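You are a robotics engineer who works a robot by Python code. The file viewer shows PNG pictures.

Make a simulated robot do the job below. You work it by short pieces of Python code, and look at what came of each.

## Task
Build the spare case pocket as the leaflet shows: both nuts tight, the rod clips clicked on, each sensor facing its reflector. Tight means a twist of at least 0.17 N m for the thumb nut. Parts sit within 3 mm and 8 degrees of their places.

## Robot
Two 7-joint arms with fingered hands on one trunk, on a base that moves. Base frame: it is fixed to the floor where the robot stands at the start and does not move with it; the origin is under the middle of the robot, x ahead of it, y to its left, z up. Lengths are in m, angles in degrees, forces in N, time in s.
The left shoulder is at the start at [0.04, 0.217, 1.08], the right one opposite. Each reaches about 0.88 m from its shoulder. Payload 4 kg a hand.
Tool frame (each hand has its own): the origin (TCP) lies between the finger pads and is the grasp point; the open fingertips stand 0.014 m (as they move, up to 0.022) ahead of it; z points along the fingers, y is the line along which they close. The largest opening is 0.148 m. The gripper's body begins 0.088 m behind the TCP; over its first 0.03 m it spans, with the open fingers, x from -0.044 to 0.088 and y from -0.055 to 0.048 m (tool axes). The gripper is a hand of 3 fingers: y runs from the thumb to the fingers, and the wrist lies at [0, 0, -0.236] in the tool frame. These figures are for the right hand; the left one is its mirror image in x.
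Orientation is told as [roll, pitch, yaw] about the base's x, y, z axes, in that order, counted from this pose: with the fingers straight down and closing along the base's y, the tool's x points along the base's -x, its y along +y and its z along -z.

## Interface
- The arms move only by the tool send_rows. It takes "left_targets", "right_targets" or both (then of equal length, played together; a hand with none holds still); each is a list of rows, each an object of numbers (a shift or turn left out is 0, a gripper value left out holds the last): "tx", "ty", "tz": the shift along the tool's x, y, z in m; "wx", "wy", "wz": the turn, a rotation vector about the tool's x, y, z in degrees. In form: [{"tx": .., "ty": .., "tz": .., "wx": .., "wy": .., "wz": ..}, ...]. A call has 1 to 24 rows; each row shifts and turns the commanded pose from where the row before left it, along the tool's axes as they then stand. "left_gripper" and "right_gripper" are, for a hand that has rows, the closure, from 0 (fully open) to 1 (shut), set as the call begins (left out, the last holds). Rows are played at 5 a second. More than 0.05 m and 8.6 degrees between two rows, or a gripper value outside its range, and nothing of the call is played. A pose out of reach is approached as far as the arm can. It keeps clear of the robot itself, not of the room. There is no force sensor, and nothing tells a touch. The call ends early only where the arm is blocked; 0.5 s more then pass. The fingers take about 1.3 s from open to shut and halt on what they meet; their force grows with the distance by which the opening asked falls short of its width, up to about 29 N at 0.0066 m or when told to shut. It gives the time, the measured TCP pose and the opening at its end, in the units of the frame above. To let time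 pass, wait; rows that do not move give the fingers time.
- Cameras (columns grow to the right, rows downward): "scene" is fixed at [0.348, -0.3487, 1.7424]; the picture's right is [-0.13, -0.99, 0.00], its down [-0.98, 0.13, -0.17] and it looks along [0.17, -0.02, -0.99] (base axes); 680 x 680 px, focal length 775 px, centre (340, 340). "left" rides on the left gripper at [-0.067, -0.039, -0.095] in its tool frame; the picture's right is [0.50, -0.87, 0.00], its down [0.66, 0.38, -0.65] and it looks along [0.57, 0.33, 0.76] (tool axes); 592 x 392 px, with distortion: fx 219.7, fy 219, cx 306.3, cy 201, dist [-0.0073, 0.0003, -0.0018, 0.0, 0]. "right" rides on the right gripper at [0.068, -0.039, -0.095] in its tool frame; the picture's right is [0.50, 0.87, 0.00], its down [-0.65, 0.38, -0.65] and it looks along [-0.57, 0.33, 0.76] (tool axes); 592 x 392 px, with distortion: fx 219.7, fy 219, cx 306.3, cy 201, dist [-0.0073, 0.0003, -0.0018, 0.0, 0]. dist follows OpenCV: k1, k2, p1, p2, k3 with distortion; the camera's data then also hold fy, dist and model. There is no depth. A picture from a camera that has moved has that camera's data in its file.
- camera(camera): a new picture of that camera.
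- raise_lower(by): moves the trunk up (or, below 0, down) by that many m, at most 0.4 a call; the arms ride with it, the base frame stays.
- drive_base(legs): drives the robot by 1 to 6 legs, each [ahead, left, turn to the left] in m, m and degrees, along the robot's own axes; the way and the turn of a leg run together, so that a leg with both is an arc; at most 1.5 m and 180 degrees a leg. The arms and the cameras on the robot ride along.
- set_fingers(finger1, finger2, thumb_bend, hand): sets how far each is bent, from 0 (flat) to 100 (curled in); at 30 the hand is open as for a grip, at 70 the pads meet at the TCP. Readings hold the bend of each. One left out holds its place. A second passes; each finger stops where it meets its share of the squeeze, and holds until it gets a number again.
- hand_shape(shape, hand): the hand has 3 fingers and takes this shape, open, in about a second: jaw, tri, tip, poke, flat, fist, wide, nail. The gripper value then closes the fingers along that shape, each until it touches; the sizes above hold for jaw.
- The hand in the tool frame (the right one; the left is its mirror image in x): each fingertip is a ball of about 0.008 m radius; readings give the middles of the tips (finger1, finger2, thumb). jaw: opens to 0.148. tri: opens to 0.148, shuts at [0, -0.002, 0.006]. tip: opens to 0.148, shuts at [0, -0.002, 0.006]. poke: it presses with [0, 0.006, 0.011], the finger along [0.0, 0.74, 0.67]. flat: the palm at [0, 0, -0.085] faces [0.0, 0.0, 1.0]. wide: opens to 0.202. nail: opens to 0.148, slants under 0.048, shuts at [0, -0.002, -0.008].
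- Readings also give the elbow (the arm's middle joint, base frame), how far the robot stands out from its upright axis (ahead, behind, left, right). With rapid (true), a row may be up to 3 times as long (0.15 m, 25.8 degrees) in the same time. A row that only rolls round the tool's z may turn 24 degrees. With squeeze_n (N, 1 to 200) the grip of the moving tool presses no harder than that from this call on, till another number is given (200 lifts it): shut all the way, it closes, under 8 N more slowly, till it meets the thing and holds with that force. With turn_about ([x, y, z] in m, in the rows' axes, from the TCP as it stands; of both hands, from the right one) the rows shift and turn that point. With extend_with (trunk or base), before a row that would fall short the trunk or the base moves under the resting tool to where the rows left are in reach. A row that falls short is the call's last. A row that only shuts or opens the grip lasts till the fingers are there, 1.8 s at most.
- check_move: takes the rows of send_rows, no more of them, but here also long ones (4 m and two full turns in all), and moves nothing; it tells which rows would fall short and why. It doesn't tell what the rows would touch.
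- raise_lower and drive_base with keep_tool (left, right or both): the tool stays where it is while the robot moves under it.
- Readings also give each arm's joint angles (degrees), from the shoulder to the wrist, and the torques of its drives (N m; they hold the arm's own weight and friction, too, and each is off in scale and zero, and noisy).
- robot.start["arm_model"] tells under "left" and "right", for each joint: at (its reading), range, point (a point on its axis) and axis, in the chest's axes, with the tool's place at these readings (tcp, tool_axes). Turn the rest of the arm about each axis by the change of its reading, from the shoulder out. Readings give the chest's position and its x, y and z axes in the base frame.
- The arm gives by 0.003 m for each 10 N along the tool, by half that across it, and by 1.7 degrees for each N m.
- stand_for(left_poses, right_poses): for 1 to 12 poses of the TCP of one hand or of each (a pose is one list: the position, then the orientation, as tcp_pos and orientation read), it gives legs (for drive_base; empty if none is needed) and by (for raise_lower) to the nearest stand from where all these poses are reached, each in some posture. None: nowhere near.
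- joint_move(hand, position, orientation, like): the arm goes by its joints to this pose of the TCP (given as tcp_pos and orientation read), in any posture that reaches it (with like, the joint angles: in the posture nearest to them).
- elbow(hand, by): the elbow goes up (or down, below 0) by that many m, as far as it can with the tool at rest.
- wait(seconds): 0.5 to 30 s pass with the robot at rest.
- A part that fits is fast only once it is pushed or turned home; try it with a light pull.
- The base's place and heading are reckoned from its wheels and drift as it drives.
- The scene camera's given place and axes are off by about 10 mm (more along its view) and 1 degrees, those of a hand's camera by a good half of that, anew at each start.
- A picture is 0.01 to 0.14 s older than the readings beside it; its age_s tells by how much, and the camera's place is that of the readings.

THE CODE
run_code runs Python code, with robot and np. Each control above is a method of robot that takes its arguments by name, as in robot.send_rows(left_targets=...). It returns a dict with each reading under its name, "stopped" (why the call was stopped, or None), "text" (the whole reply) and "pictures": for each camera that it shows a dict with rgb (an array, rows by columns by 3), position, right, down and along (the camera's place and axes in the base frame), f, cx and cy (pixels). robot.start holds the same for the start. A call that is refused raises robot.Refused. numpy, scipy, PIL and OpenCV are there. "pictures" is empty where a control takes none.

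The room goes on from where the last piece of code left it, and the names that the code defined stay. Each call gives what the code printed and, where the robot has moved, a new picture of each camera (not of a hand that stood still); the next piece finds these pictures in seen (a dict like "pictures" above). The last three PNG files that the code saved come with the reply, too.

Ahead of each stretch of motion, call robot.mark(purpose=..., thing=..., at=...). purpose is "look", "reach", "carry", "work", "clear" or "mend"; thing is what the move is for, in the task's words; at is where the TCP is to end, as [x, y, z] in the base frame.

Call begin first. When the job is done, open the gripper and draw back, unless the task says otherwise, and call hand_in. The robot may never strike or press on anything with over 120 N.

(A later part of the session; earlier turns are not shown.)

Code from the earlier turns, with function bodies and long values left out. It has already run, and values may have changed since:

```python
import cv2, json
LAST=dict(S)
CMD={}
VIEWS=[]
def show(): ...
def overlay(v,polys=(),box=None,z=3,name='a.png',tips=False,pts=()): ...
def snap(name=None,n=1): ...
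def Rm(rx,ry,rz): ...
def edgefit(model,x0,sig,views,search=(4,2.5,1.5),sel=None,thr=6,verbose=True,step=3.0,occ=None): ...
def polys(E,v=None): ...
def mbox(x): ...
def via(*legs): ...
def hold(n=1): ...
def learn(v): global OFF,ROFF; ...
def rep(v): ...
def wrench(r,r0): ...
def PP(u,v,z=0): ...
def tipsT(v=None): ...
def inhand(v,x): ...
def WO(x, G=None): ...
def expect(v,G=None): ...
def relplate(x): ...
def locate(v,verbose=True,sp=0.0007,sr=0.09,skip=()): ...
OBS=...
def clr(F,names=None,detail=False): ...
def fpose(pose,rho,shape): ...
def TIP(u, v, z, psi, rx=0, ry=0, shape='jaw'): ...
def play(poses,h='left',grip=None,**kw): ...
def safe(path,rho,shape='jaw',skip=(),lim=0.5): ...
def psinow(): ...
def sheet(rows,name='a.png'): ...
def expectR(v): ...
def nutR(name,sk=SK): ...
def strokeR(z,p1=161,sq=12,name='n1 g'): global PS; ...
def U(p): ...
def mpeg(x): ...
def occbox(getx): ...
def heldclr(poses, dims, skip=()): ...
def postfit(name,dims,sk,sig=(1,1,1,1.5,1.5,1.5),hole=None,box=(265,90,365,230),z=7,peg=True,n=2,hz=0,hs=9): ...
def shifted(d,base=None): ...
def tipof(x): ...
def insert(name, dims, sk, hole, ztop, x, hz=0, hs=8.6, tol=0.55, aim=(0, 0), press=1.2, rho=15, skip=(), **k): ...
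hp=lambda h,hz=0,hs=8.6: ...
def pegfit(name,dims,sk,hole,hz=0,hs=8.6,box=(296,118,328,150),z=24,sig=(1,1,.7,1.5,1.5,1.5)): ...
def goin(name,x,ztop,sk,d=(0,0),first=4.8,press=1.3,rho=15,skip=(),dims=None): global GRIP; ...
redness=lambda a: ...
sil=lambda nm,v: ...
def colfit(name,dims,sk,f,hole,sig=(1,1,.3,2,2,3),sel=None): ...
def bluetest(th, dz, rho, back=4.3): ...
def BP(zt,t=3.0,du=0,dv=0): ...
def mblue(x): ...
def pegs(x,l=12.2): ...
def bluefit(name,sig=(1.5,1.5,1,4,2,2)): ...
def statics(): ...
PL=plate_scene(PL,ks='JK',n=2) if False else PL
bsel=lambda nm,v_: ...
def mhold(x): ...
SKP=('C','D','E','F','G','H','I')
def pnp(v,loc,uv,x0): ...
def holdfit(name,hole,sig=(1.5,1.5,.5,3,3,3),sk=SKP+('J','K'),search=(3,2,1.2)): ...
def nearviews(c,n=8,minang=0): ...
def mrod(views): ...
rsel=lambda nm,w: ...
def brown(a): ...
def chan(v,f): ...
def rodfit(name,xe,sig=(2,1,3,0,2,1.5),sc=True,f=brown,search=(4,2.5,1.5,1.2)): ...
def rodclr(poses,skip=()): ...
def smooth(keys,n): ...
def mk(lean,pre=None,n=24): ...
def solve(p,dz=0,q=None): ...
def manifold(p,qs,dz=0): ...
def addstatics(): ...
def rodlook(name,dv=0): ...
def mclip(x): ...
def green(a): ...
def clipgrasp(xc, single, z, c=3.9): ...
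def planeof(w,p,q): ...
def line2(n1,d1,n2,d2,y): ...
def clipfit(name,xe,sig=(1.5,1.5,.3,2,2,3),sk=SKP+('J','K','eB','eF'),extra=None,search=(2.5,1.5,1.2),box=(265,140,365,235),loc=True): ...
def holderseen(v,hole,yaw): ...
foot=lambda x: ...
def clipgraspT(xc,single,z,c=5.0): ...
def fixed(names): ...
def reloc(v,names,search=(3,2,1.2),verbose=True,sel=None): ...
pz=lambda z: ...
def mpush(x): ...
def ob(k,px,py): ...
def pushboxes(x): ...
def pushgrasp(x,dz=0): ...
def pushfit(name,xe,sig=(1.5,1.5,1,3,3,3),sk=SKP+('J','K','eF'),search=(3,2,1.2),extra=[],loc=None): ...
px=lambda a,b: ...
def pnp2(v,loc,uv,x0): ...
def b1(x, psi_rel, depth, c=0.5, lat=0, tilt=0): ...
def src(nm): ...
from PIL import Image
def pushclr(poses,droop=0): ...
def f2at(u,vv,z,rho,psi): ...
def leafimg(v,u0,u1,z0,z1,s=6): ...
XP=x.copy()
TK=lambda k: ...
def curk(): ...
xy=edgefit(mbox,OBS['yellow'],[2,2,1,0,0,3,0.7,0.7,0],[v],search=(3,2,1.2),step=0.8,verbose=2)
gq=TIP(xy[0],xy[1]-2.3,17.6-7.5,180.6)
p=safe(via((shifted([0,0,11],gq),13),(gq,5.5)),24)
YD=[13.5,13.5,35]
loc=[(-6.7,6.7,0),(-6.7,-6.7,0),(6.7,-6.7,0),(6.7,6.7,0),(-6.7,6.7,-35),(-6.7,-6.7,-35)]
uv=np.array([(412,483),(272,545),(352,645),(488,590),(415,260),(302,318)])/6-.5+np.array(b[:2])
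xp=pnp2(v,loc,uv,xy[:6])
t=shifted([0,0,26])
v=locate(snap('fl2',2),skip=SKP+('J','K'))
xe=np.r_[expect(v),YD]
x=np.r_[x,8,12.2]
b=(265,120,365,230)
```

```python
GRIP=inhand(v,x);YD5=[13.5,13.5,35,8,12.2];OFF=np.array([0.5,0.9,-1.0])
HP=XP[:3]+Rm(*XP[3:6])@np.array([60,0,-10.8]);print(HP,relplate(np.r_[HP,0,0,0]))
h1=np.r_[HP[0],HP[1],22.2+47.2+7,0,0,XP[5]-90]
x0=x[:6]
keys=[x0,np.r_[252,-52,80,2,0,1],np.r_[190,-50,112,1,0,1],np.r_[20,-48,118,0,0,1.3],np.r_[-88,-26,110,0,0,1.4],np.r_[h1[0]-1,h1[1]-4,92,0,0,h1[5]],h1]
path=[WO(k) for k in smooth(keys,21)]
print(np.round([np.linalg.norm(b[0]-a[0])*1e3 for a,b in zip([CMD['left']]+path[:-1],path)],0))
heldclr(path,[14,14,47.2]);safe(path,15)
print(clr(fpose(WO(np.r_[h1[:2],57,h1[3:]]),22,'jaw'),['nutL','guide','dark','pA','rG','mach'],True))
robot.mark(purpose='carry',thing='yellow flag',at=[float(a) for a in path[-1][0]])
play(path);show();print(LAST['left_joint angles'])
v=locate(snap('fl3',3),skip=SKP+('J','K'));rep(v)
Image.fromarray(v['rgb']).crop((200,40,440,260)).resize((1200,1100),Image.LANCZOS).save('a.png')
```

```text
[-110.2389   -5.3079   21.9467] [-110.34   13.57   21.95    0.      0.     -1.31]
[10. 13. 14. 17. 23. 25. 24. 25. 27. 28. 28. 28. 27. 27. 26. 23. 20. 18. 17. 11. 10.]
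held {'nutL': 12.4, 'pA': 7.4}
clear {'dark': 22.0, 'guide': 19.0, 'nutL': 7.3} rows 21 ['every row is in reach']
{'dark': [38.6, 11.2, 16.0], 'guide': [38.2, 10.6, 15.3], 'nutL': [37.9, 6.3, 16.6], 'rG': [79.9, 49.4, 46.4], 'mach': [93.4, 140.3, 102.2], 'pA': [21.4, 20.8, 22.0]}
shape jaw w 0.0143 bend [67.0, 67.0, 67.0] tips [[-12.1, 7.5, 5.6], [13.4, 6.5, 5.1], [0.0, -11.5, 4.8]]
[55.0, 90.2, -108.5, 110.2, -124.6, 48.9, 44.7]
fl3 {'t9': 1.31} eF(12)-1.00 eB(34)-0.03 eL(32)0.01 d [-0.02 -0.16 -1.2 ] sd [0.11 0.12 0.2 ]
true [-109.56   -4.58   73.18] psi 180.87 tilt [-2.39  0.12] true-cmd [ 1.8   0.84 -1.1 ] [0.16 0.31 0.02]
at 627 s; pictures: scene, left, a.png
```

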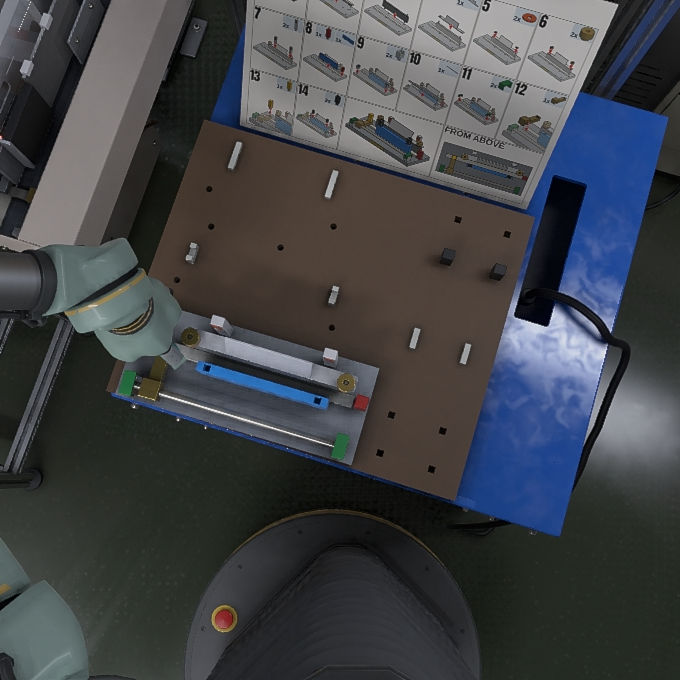

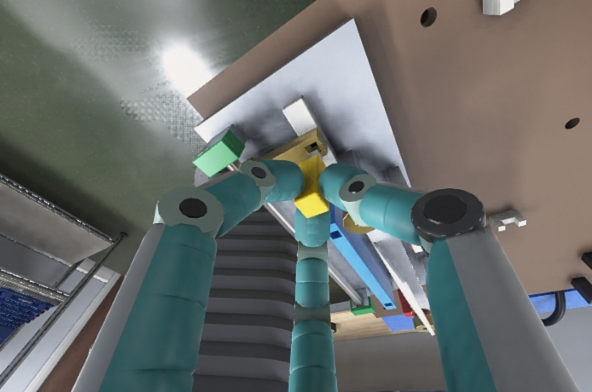

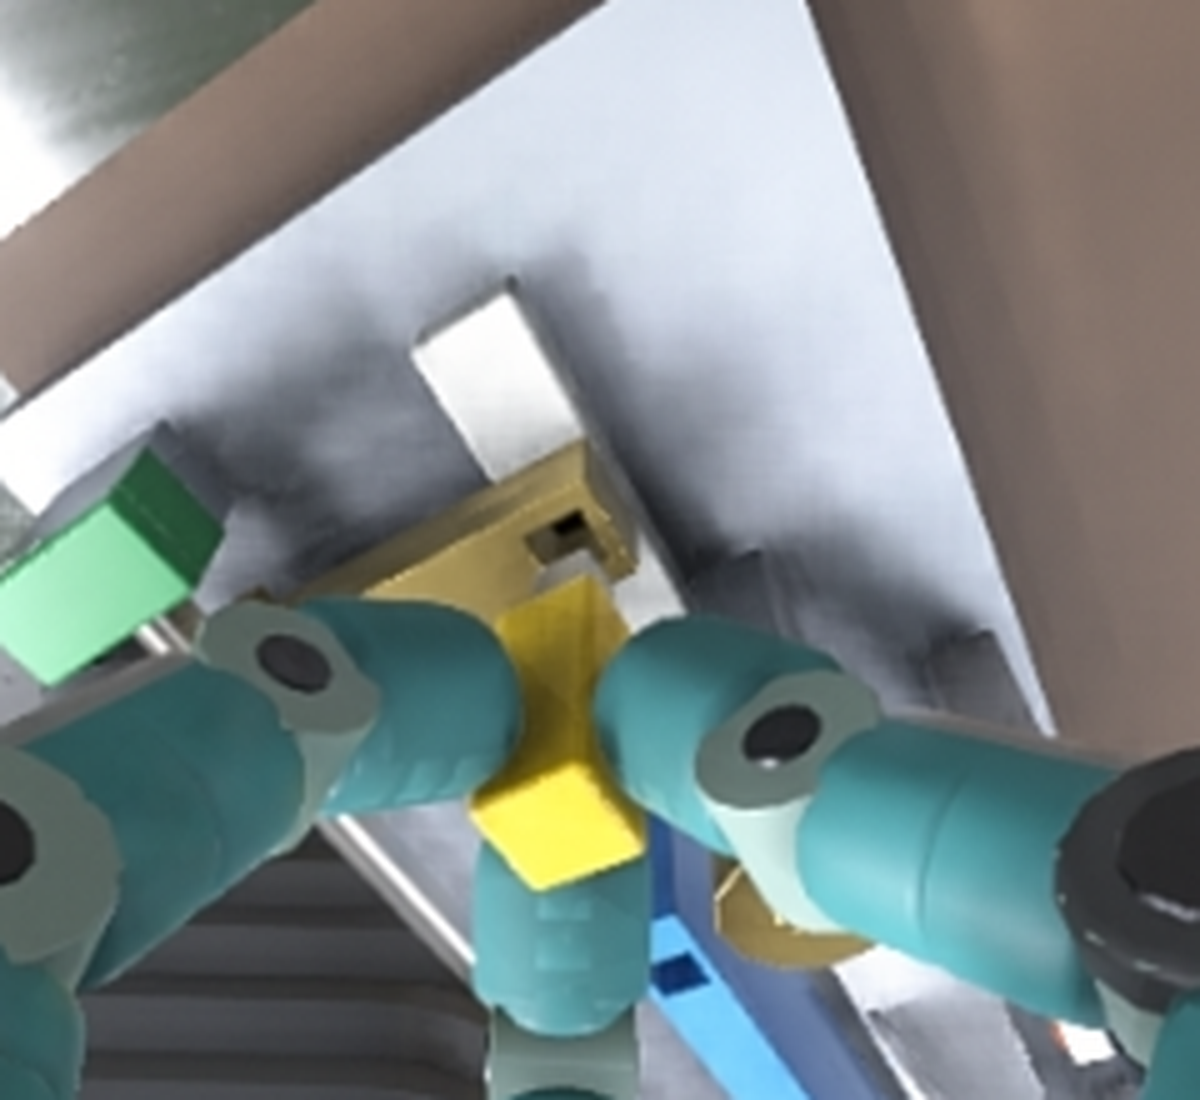

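```python
def flagfit(v,box=(296,128,334,166),z=20):
    xe=np.r_[expect(v),YD5]
    x=edgefit(mpeg,xe,[1,1,0.4,2,2,2,0,0,0,0,0],[v],search=(2,1.2),step=0.7,verbose=0,occ=occbox(lambda:xe))
    xq=edgefit(mpush,XP,[1,1,0.15,0.5,0.3,0.5]+[0]*11,[v],search=(2,1.2),step=0.7,thr=5,verbose=0,occ=occbox(lambda:x))
    hq=xq[:3]+Rm(*xq[3:6])@np.array([60,0,-10.8])
    print('expect',relplate(xe),'\nflag',relplate(x),'tip',relplate(np.r_[tipof(x),0,0,0])[:3],'\npusher',relplate(xq),'hole',relplate(np.r_[hq,0,0,0])[:3],'hole-tip',(hq-tipof(x)).round(2))
    sheet([[overlay(v,box=box,z=z,name=None),overlay(v,polys(mpeg(x))+polys(mpush(xq)),box=box,z=z,name=None)]]);return x,xq,hq
v=reloc(v,['blue','plate','cJ','strip']);rep(v)
x,xq,hq=flagfit(v)
overlay(v,polys(mpeg(x))+polys(mpush(xq))+polys(fixed(['blue','cJ','strip'])),box=(180,80,400,280),z=5,name='b.png');
```

```text
fit [ 0.12 -0.18  1.4 ] sd [0.04 0.06 0.13]
true [-109.66   -4.24   72.98] psi 180.79 tilt [-2.43 -0.01] true-cmd [ 1.71  1.19 -1.3 ] [ 0.11  0.17 -0.06]
expect [-109.12   13.82   76.09    0.22    0.23    0.09] 
flag [-109.13   12.98   76.65    1.44    0.39    0.38] tip [-109.45   14.16   29.47] 
pusher [-110.6   -46.53   32.71    0.54   -0.22   90.25] hole [-110.97   13.51   22.14] hole-tip [-1.5  -0.68 -7.33]
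at 627 s; pictures: a.png, b.png
```

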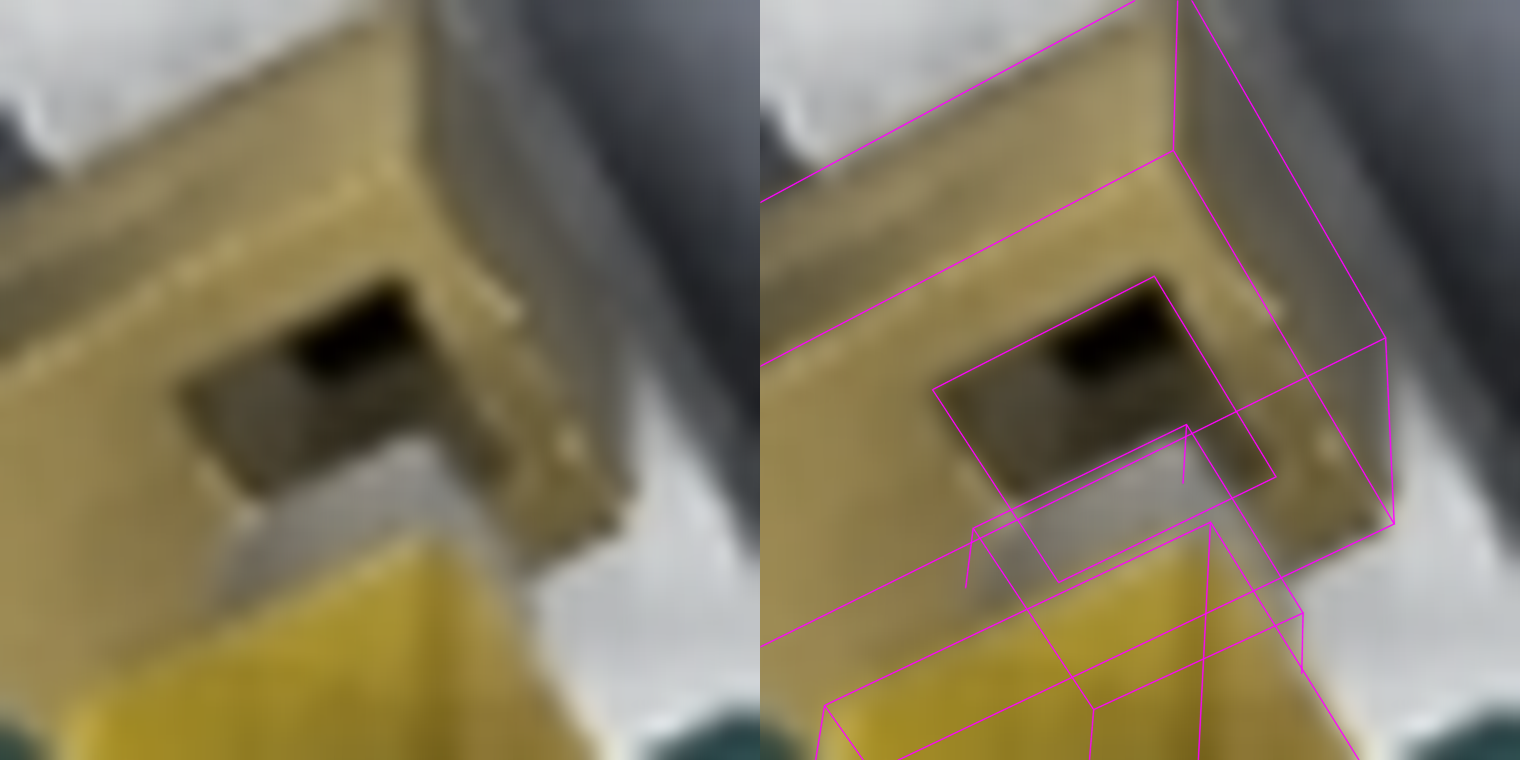

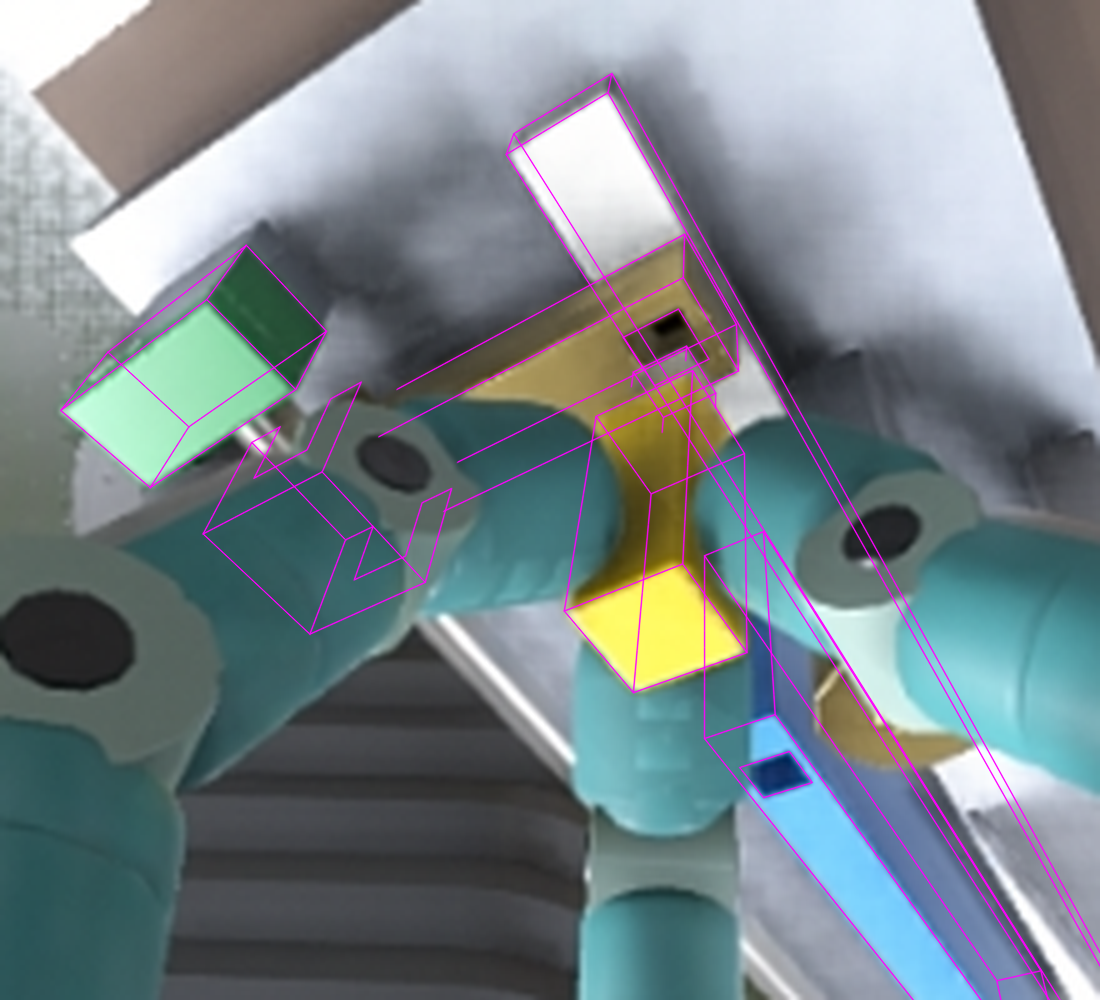

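```python
learn(v);GRIP=inhand(v,x)
tg=np.r_[PP(-110.8,13.5,22.1+47.2+1.6),0,0,xq[5]-90]
p=via((WO(tg),3))
robot.mark(purpose='carry',thing='yellow flag',at=[float(a) for a in p[-1][0]])
play(p);T0=LAST['left_joint torques'];show()
v=reloc(snap('fl4',3),['blue','plate','cJ','strip']);rep(v)
x,xq,hq=flagfit(v)
```

```text
shape jaw w 0.0131 bend [67.0, 67.0, 67.0] tips [[-12.1, 7.5, 5.6], [13.4, 8.3, 5.2], [0.0, -11.5, 4.8]]
fit [ 0.2  -0.29  0.56] sd [0.04 0.06 0.11]
true [-112.22   -3.48   66.46] psi 180.71 tilt [-3.95 -0.58] true-cmd [ 0.8   1.56 -2.02] [0.01 0.03 0.02]
expect [-111.71   13.9    70.18   -0.1    -0.14    0.34] 
flag [-112.12   14.16   70.19   -1.78   -0.54   -0.89] tip [-111.69   12.69   23.01] 
pusher [-109.09  -46.59   32.43    0.93    0.25   91.08] hole [-110.4    13.35   21.36] hole-tip [ 1.28  0.69 -1.65]
at 628 s; pictures: scene, left, a.png
```

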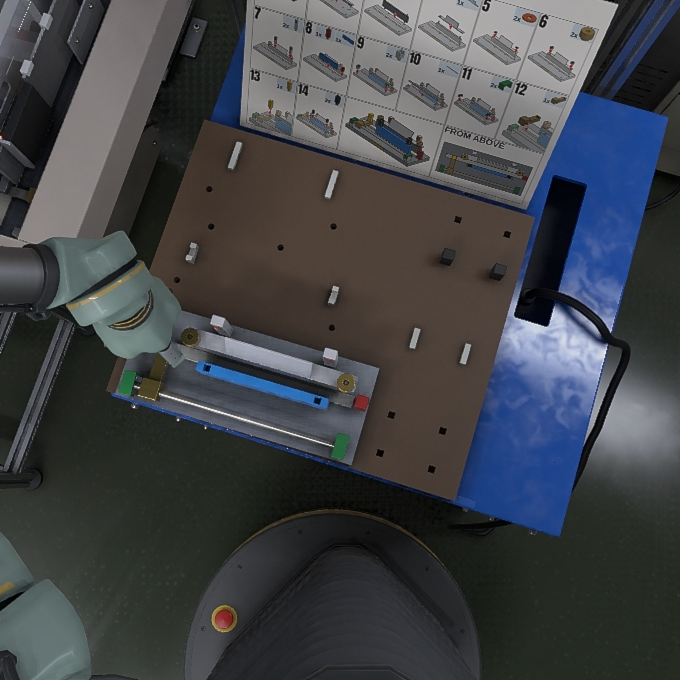

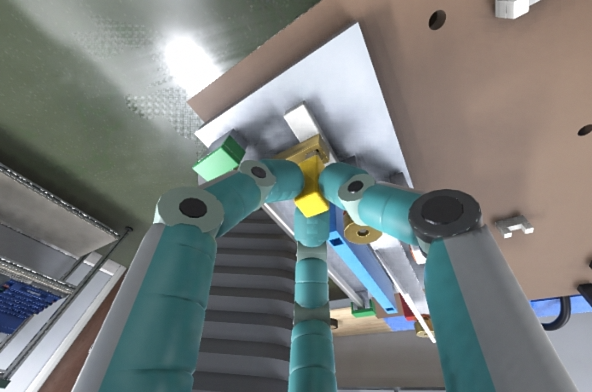

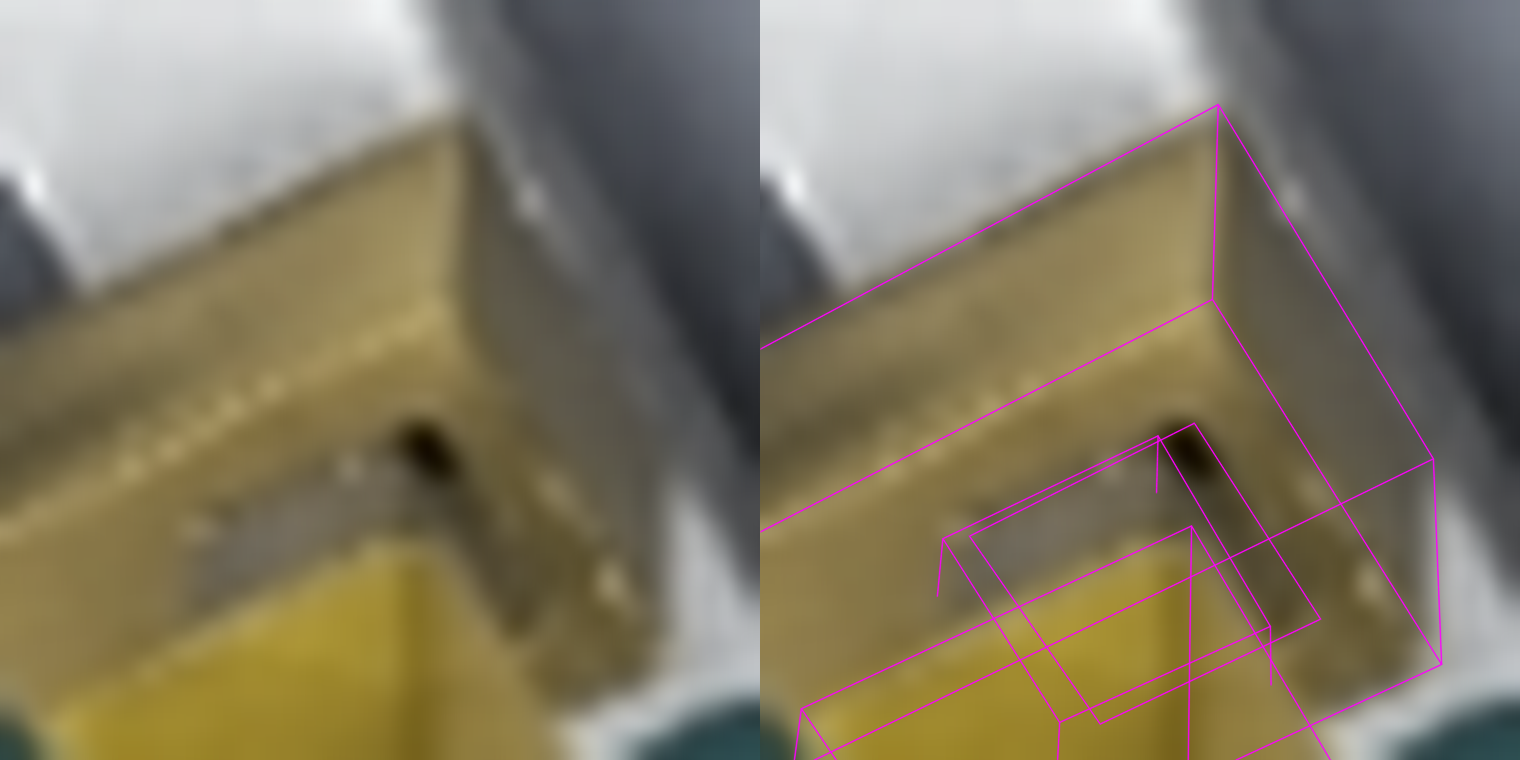

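```python
VN={w.get('name'):w for w in VIEWS}
b=(288,142,338,222);ims=[]
for n in('fl2','fl3','fl4'):
    w=VN[n];xe=np.r_[expect(w),YD5]
    yv=chan(w,lambda a:np.clip((a[...,0]+a[...,1])/2-a[...,2],0,255))
    xx=edgefit(lambda x:mbox(x[:9]),xe,[1,1,0.25,2,2,2,0,0,0,0,0],[w],search=(2,1.2),step=0.7,verbose=0)
    t,R=inhand(w,xx);print(n,relplate(xx),t.round(2),'tip in hand',inhand(w,np.r_[tipof(xx),0,0,0])[0].round(2))
    ims.append(overlay(w,box=b,z=11,name=None))
for im in ims:
    for X in range(0,550,55):cv2.line(im,(X,0),(X,im.shape[0]),(255,255,255),1)
    for Y in range(0,880,55):cv2.line(im,(0,Y),(im.shape[1],Y),(255,255,255),1)
sheet([ims])
```

```text
fl2 [261.82 -43.27  44.16   2.7    0.02  -0.39] [ 0.45  0.83 -3.32] tip in hand [ 0.36 -1.29 43.83]
fl3 [-109.18   12.98   76.73    1.46    0.35    0.84] [ 0.57  1.79 -3.68] tip in hand [ 0.27 -1.41 43.41]
fl4 [-112.13   14.16   70.2    -1.4    -0.23   -0.37] [ 0.2   1.54 -3.64] tip in hand [-0.04 -0.57 43.51]
at 628 s; pictures: a.png
```

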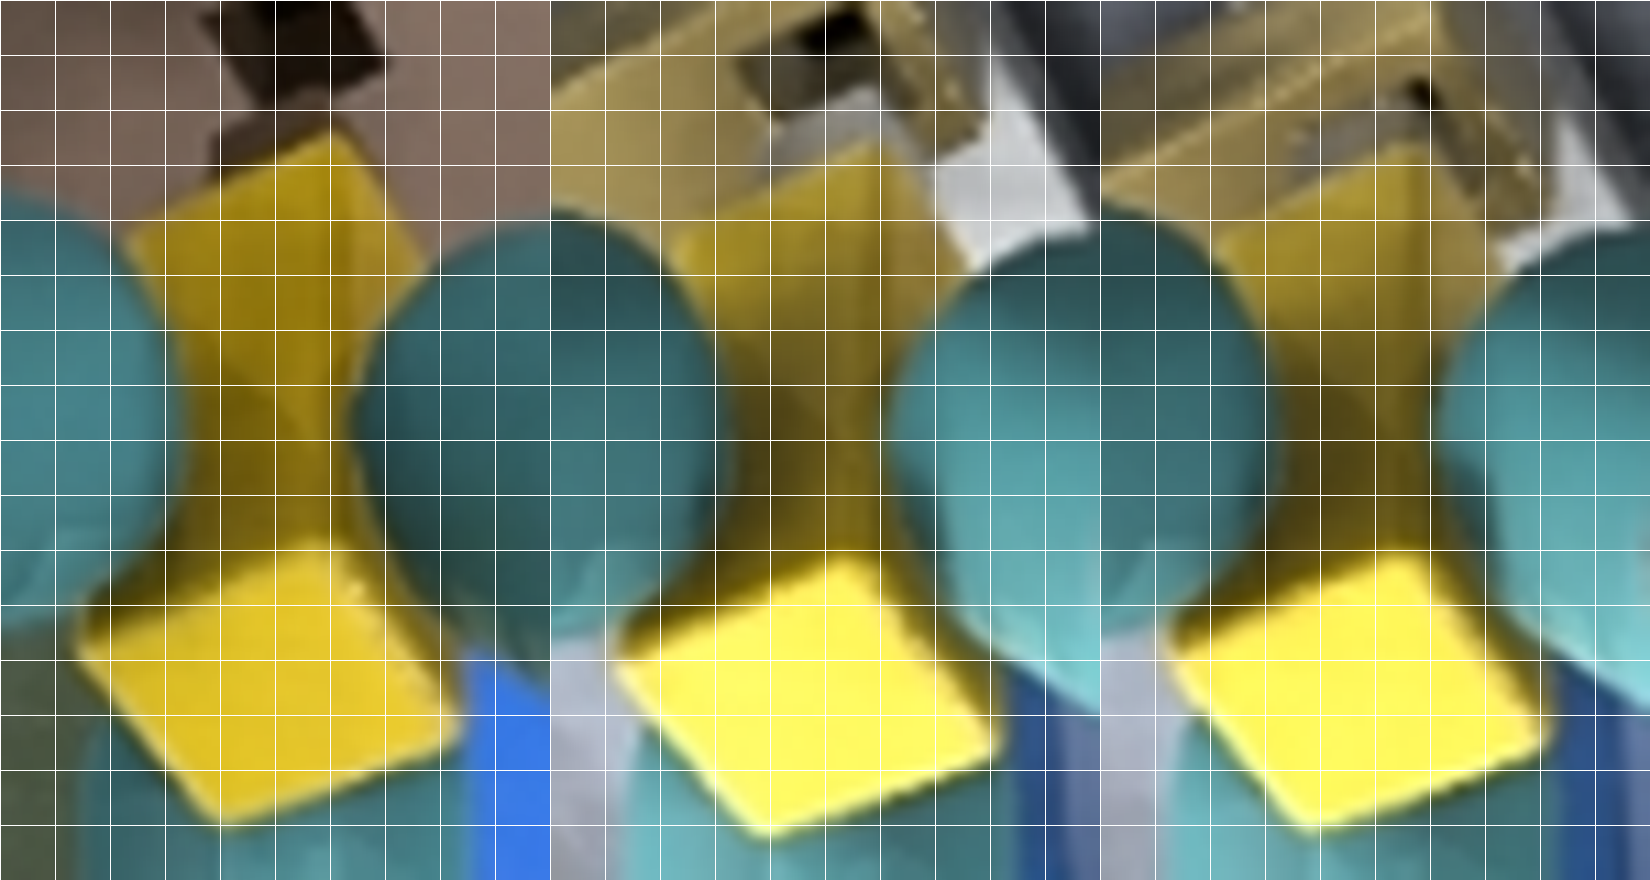

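```python
learn(v);GRIP=inhand(v,x)
t=tipof(x)+np.array([1.1,0.7,0.4]);R=Rm(-0.4,-0.3,x[5]+0.8)
tg=np.r_[t+R[:,2]*47.2,-0.4,-0.3,x[5]+0.8]
play(via((WO(tg),3)));print(wrench(LAST,T0)[0]);T0=LAST['left_joint torques']
v=reloc(snap('fl5',3),['blue','plate','cJ','strip']);rep(v)
x,xq,hq=flagfit(v)
```

```text
[-0.6 -1.5  6.2]
fit [-0.29 -1.2   2.19] sd [0.04 0.06 0.14]
true [-110.85   -4.62   67.6 ] psi 181.61 tilt [-2.69 -0.23] true-cmd [ 0.9   0.77 -1.33] [-0.12  0.16  0.1 ]
expect [-110.73   12.91   71.3    -0.53   -0.16   -0.02] 
flag [-110.72   12.93   71.33   -0.52   -0.04   -0.07] tip [-110.69   12.51   24.14] 
pusher [-110.49  -46.68   32.6     0.53   -0.27   90.38] hole [-110.99   13.37   22.09] hole-tip [-0.32  0.86 -2.05]
at 629 s; pictures: scene, a.png
```

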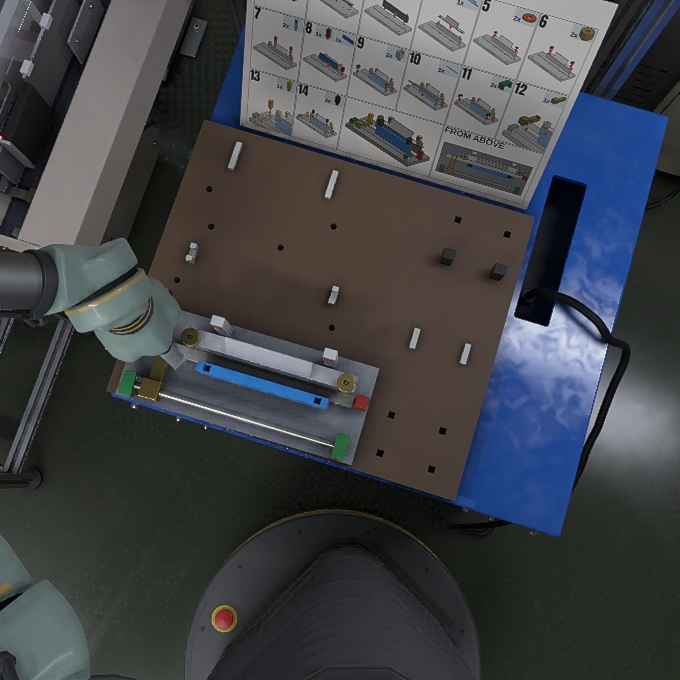

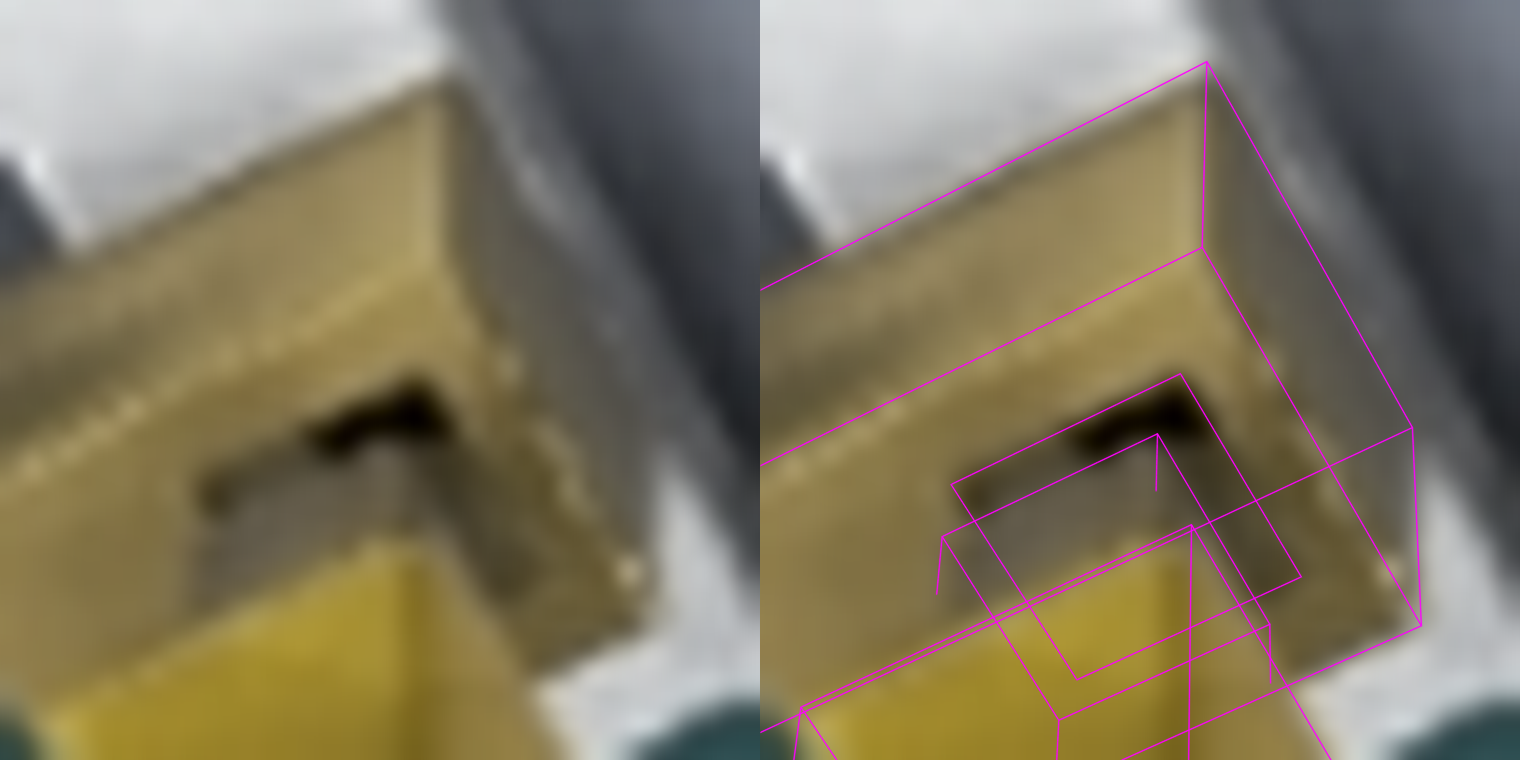

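```python
GRIP=inhand(v,x)
robot.mark(purpose='carry',thing='yellow flag',at=[float(a) for a in shifted([-0.5,1,-14])[0]])
play([shifted([-0.45,1.0,-0.2]),shifted([-0.45,1.0,-1.2])]);print(wrench(LAST,T0)[0])
v=reloc(snap('fl6',3),['blue','plate','cJ','strip']);rep(v)
x,xq,hq=flagfit(v)
```

```text
[-0.9  0.1  0.2]
fit [-0.21 -1.01  0.38] sd [0.04 0.06 0.11]
true [-111.27   -3.2    66.05] psi 181.52 tilt [-2.61 -0.31] true-cmd [ 0.93  1.19 -1.68] [-0.03  0.08  0.01]
expect [-111.11   14.35   69.78   -0.43   -0.12   -0.16] 
flag [-111.19   14.43   69.92   -0.51    0.79   -0.66] tip [-111.84   14.02   22.73] 
pusher [-111.61  -46.54   32.6     0.34   -0.45   89.5 ] hole [-111.15   13.54   22.26] hole-tip [ 0.7  -0.46 -0.46]
at 630 s; pictures: scene, a.png
```

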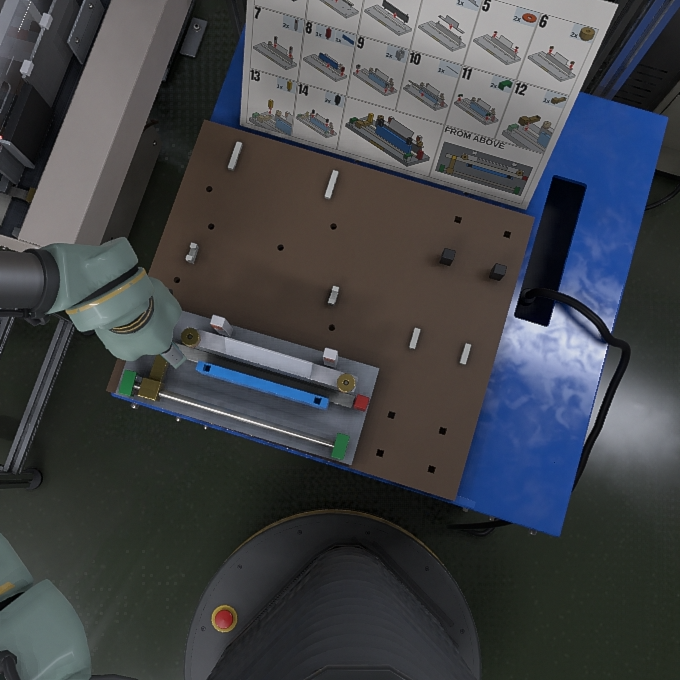

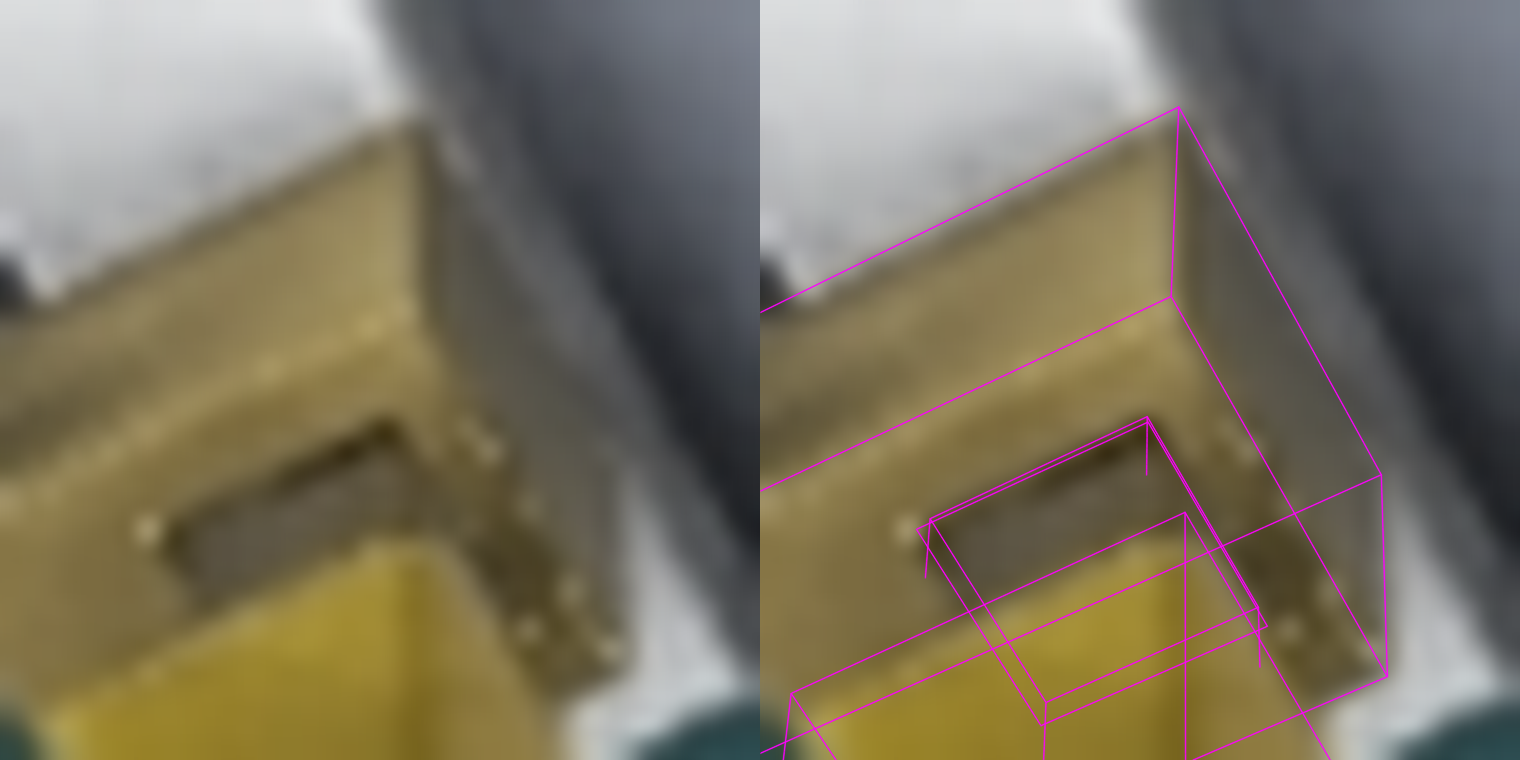

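```python
z0=expect(v)[2]
play(via((shifted([0,-0.25,-1.2]),2),(shifted([0,-0.25,-4.5]),1.7)));print(wrench(LAST,T0)[0])
v=reloc(snap('fl7',2),['blue','plate','cJ','strip']);rep(v);e=expect(v)
xx=edgefit(lambda x:mbox(x[:9]),np.r_[e,YD5],[1,1,1,2,2,2,0,0,0,0,0],[v],search=(2.5,1.2),step=0.7,verbose=0);print(relplate(e),relplate(xx))
b=(285,125,345,225);sheet([[overlay(v,box=b,z=9,name=None),overlay(v,polys(mbox(xx[:9])),box=b,z=9,name=None)]])
```

```text
[-0.1  0.3 -2.7]
fit [ 0.22 -0.47  1.12] sd [0.04 0.06 0.1 ]
true [-111.55   -3.76   62.71] psi 181.74 tilt [-2.53 -0.27] true-cmd [ 0.65  0.88 -0.53] [0.05 0.13 0.22]
[-111.4    13.8    66.43   -0.36   -0.07    0.06] [-111.38   13.73   66.34    0.04   -0.43    0.59]
at 631 s; pictures: scene, left, a.png
```

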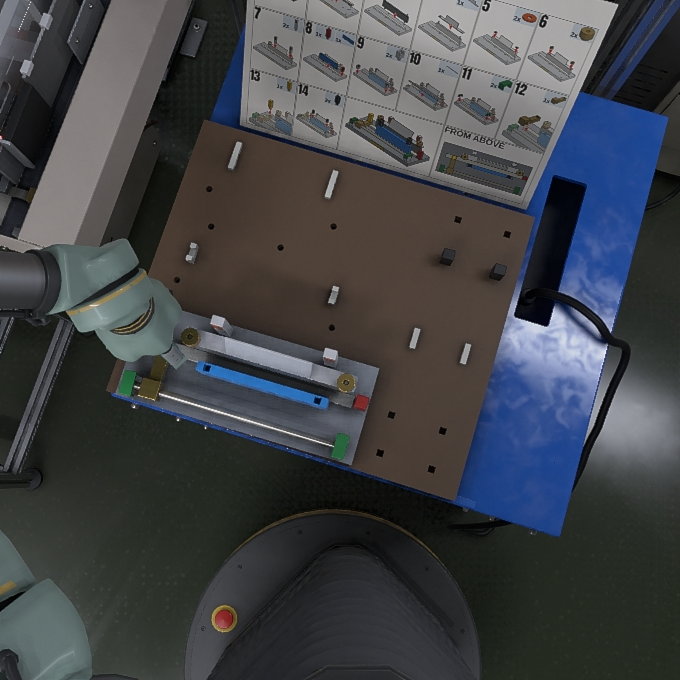

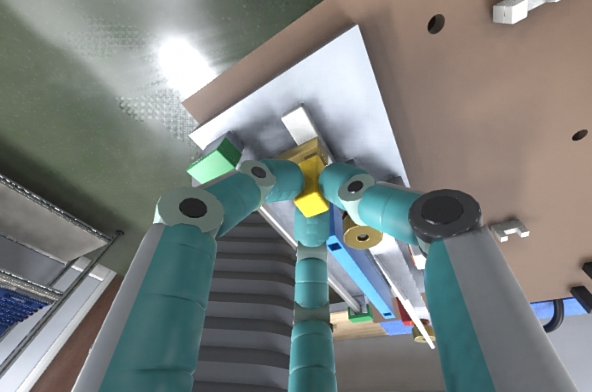

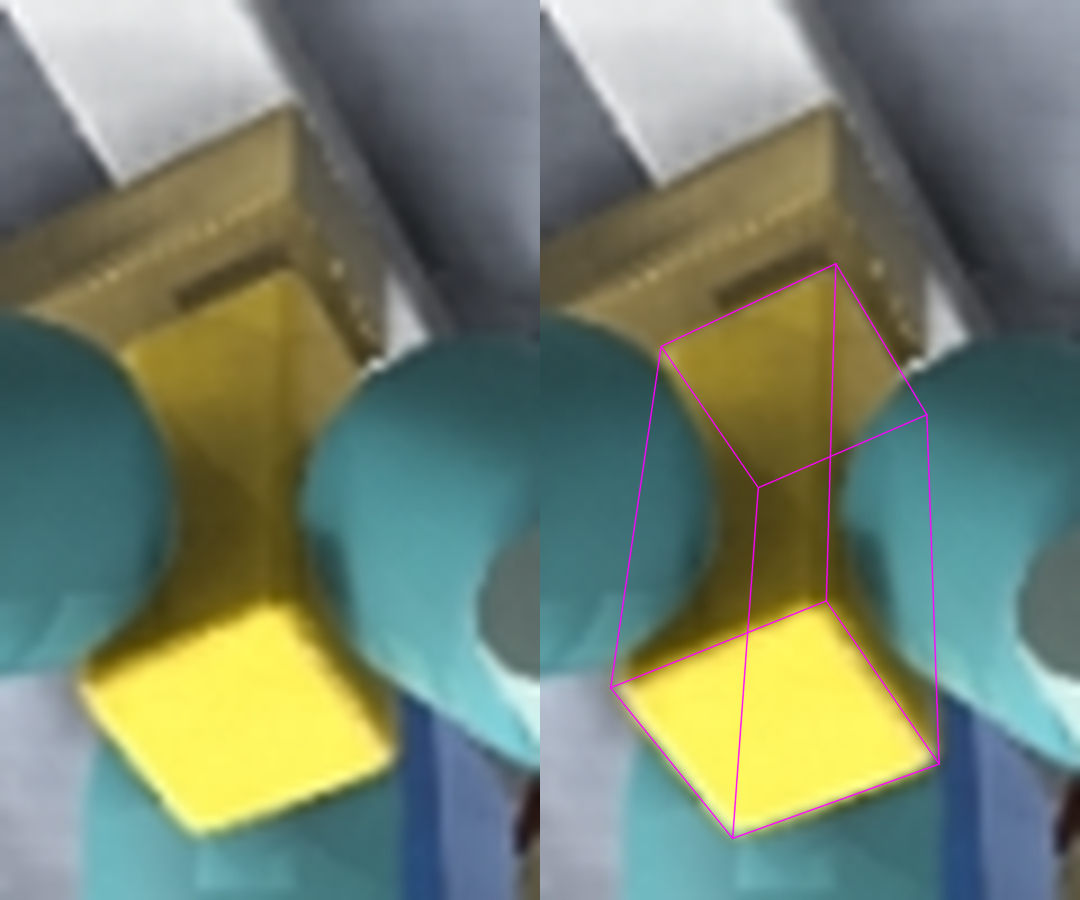

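```python
p=safe(via((shifted([0.6,-0.1,57.1-1.6-66.3]),2.7)),15)
robot.mark(purpose='work',thing='yellow flag',at=[float(a) for a in p[-1][0]])
play(p);print(wrench(LAST,T0)[0]);show()
v=reloc(snap('fl8',2),['blue','plate','cJ','strip']);rep(v);e=expect(v)
xx=edgefit(lambda x:mbox(x[:9]),np.r_[e,YD5],[1,1,1,2,2,2,0,0,0,0,0],[v],search=(2.5,1.2),step=0.7,verbose=0);print(relplate(e),relplate(xx))
b=(285,125,345,225);sheet([[overlay(v,box=b,z=9,name=None),overlay(v,polys(mbox(xx[:9]))+polys(mpush(XP)),box=b,z=9,name=None)]])
```

```text
clear {'dark': 8.7, 'guide': 8.2, 'nutL': 4.4, 'blueP': 19.2, 'pA': 15.8} rows 5 ['every row is in reach']
[  1.5   2.9 -13.2]
shape jaw w 0.0131 bend [67.0, 67.0, 67.0] tips [[-12.1, 7.5, 5.6], [13.4, 8.3, 5.2], [0.0, -10.3, 4.7]]
fit [-0.26 -1.31  0.72] sd [0.04 0.05 0.07]
true [-110.39   -3.27   53.26] psi 181.63 tilt [-2.57 -0.21] true-cmd [1.21 1.47 0.82] [0.01 0.19 0.11]
[-110.23   14.26   56.98   -0.4    -0.01   -0.05] [-111.17   14.23   58.72    2.54    1.88    0.95]
at 633 s; pictures: scene, left, a.png
```

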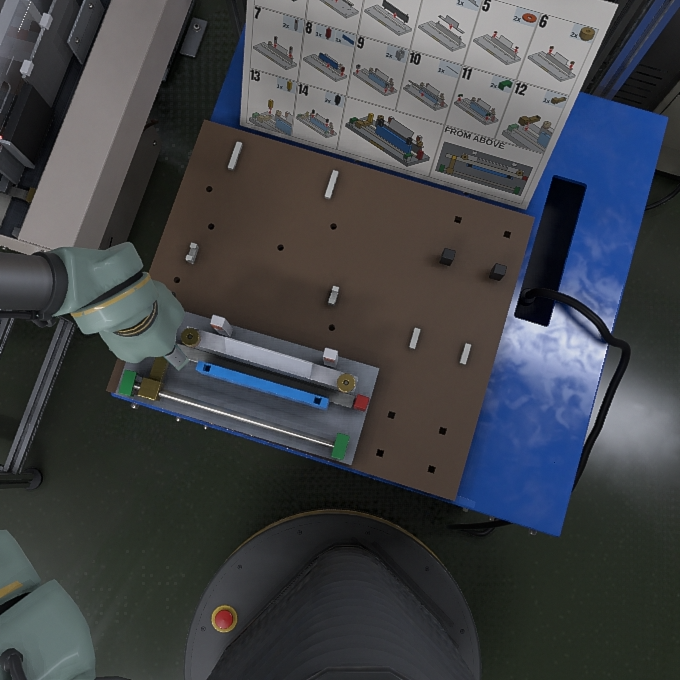

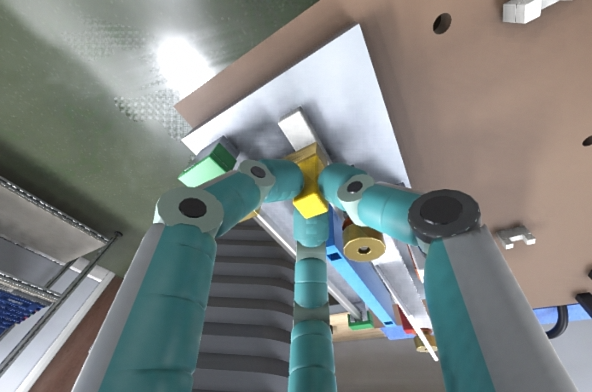

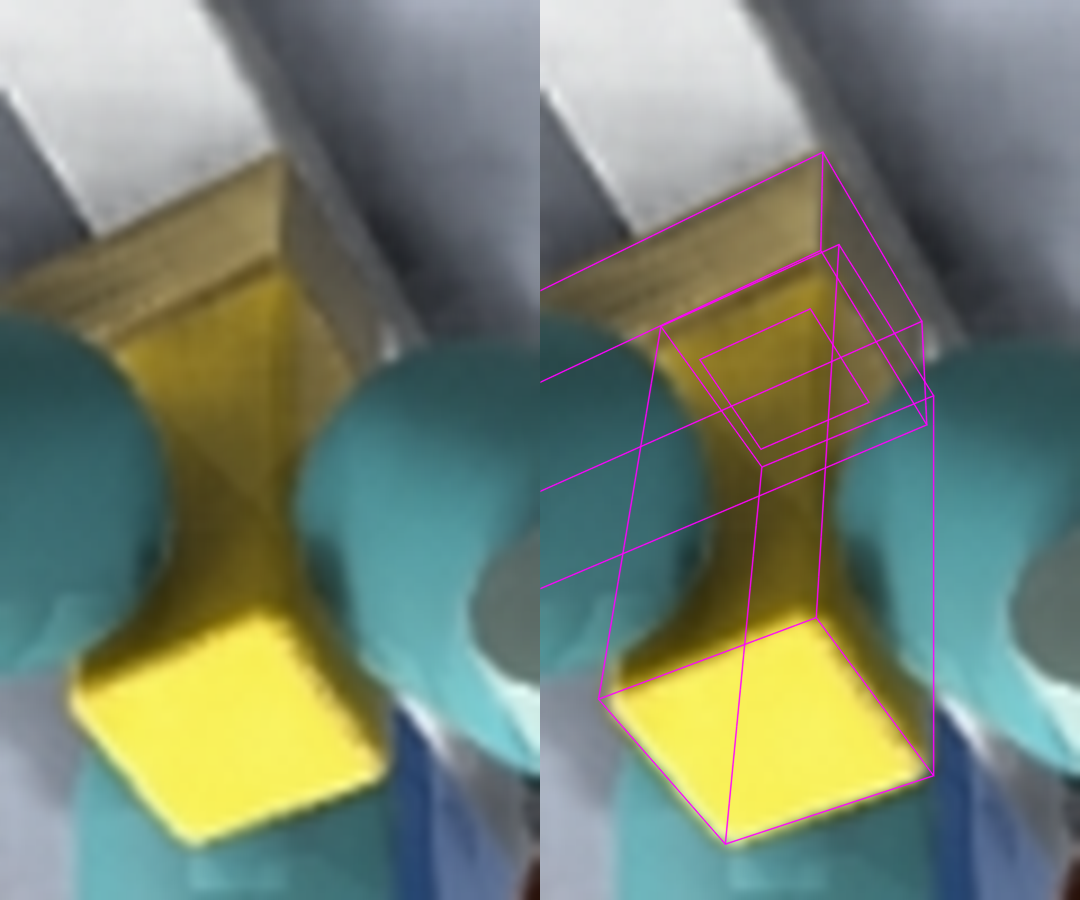

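```python
OBS['flag']=np.r_[PP(-110.7,13.5,57.1),0,0,PL[2],14,14,35]
robot.mark(purpose='clear',thing='yellow flag',at=[float(a) for a in shifted([0,0,28])[0]])
play([shifted([0,0,1.2])],grip=0.80);show()
play(safe(via((shifted([0,0,10]),10),(shifted([0,0,27]),17)),22.5))
v=reloc(snap('fl9',2),['blue','plate','cJ','strip']);rep(v)
xx=edgefit(mbox,np.r_[OBS['flag'][:6],YD],[1,1,1,2,2,2,0,0,0],[v],search=(2.5,1.2),step=0.7,verbose=0);print('flag',relplate(xx))
xq=edgefit(mpush,XP,[1,1,0.15,0.5,0.3,0.5]+[0]*11,[v],search=(2,1.2),step=0.7,thr=5,verbose=0,occ=occbox(lambda:xx));print('pusher',relplate(xq))
b=(215,90,375,230);sheet([[overlay(v,box=b,z=5,name=None),overlay(v,polys(mbox(xx))+polys(mpush(xq)),box=b,z=5,name=None)]])
```

```text
shape jaw w 0.0296 bend [62.0, 62.0, 62.0] tips [[-18.9, 10.7, 6.2], [19.7, 11.8, 5.9], [0.1, -20.6, 4.9]]
clear {'dark': 10.2, 'guide': 9.2, 'nutL': 4.9, 'blueP': 18.3, 'pA': 22.2, 'flag': 4.6} rows 2 ['every row is in reach']
fit [-0.71 -0.19  1.5 ] sd [0.04 0.06 0.13]
true [-110.23   -3.07   78.39] psi 181.62 tilt [-2.59 -0.29] true-cmd [ 1.37  1.67 -2.25] [-0.01  0.11  0.11]
flag [-110.     12.87   56.43    0.83    0.12    0.96]
pusher [-110.97  -46.62   32.51    0.69   -0.18   89.83]
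at 635 s; pictures: scene, left, a.png
```

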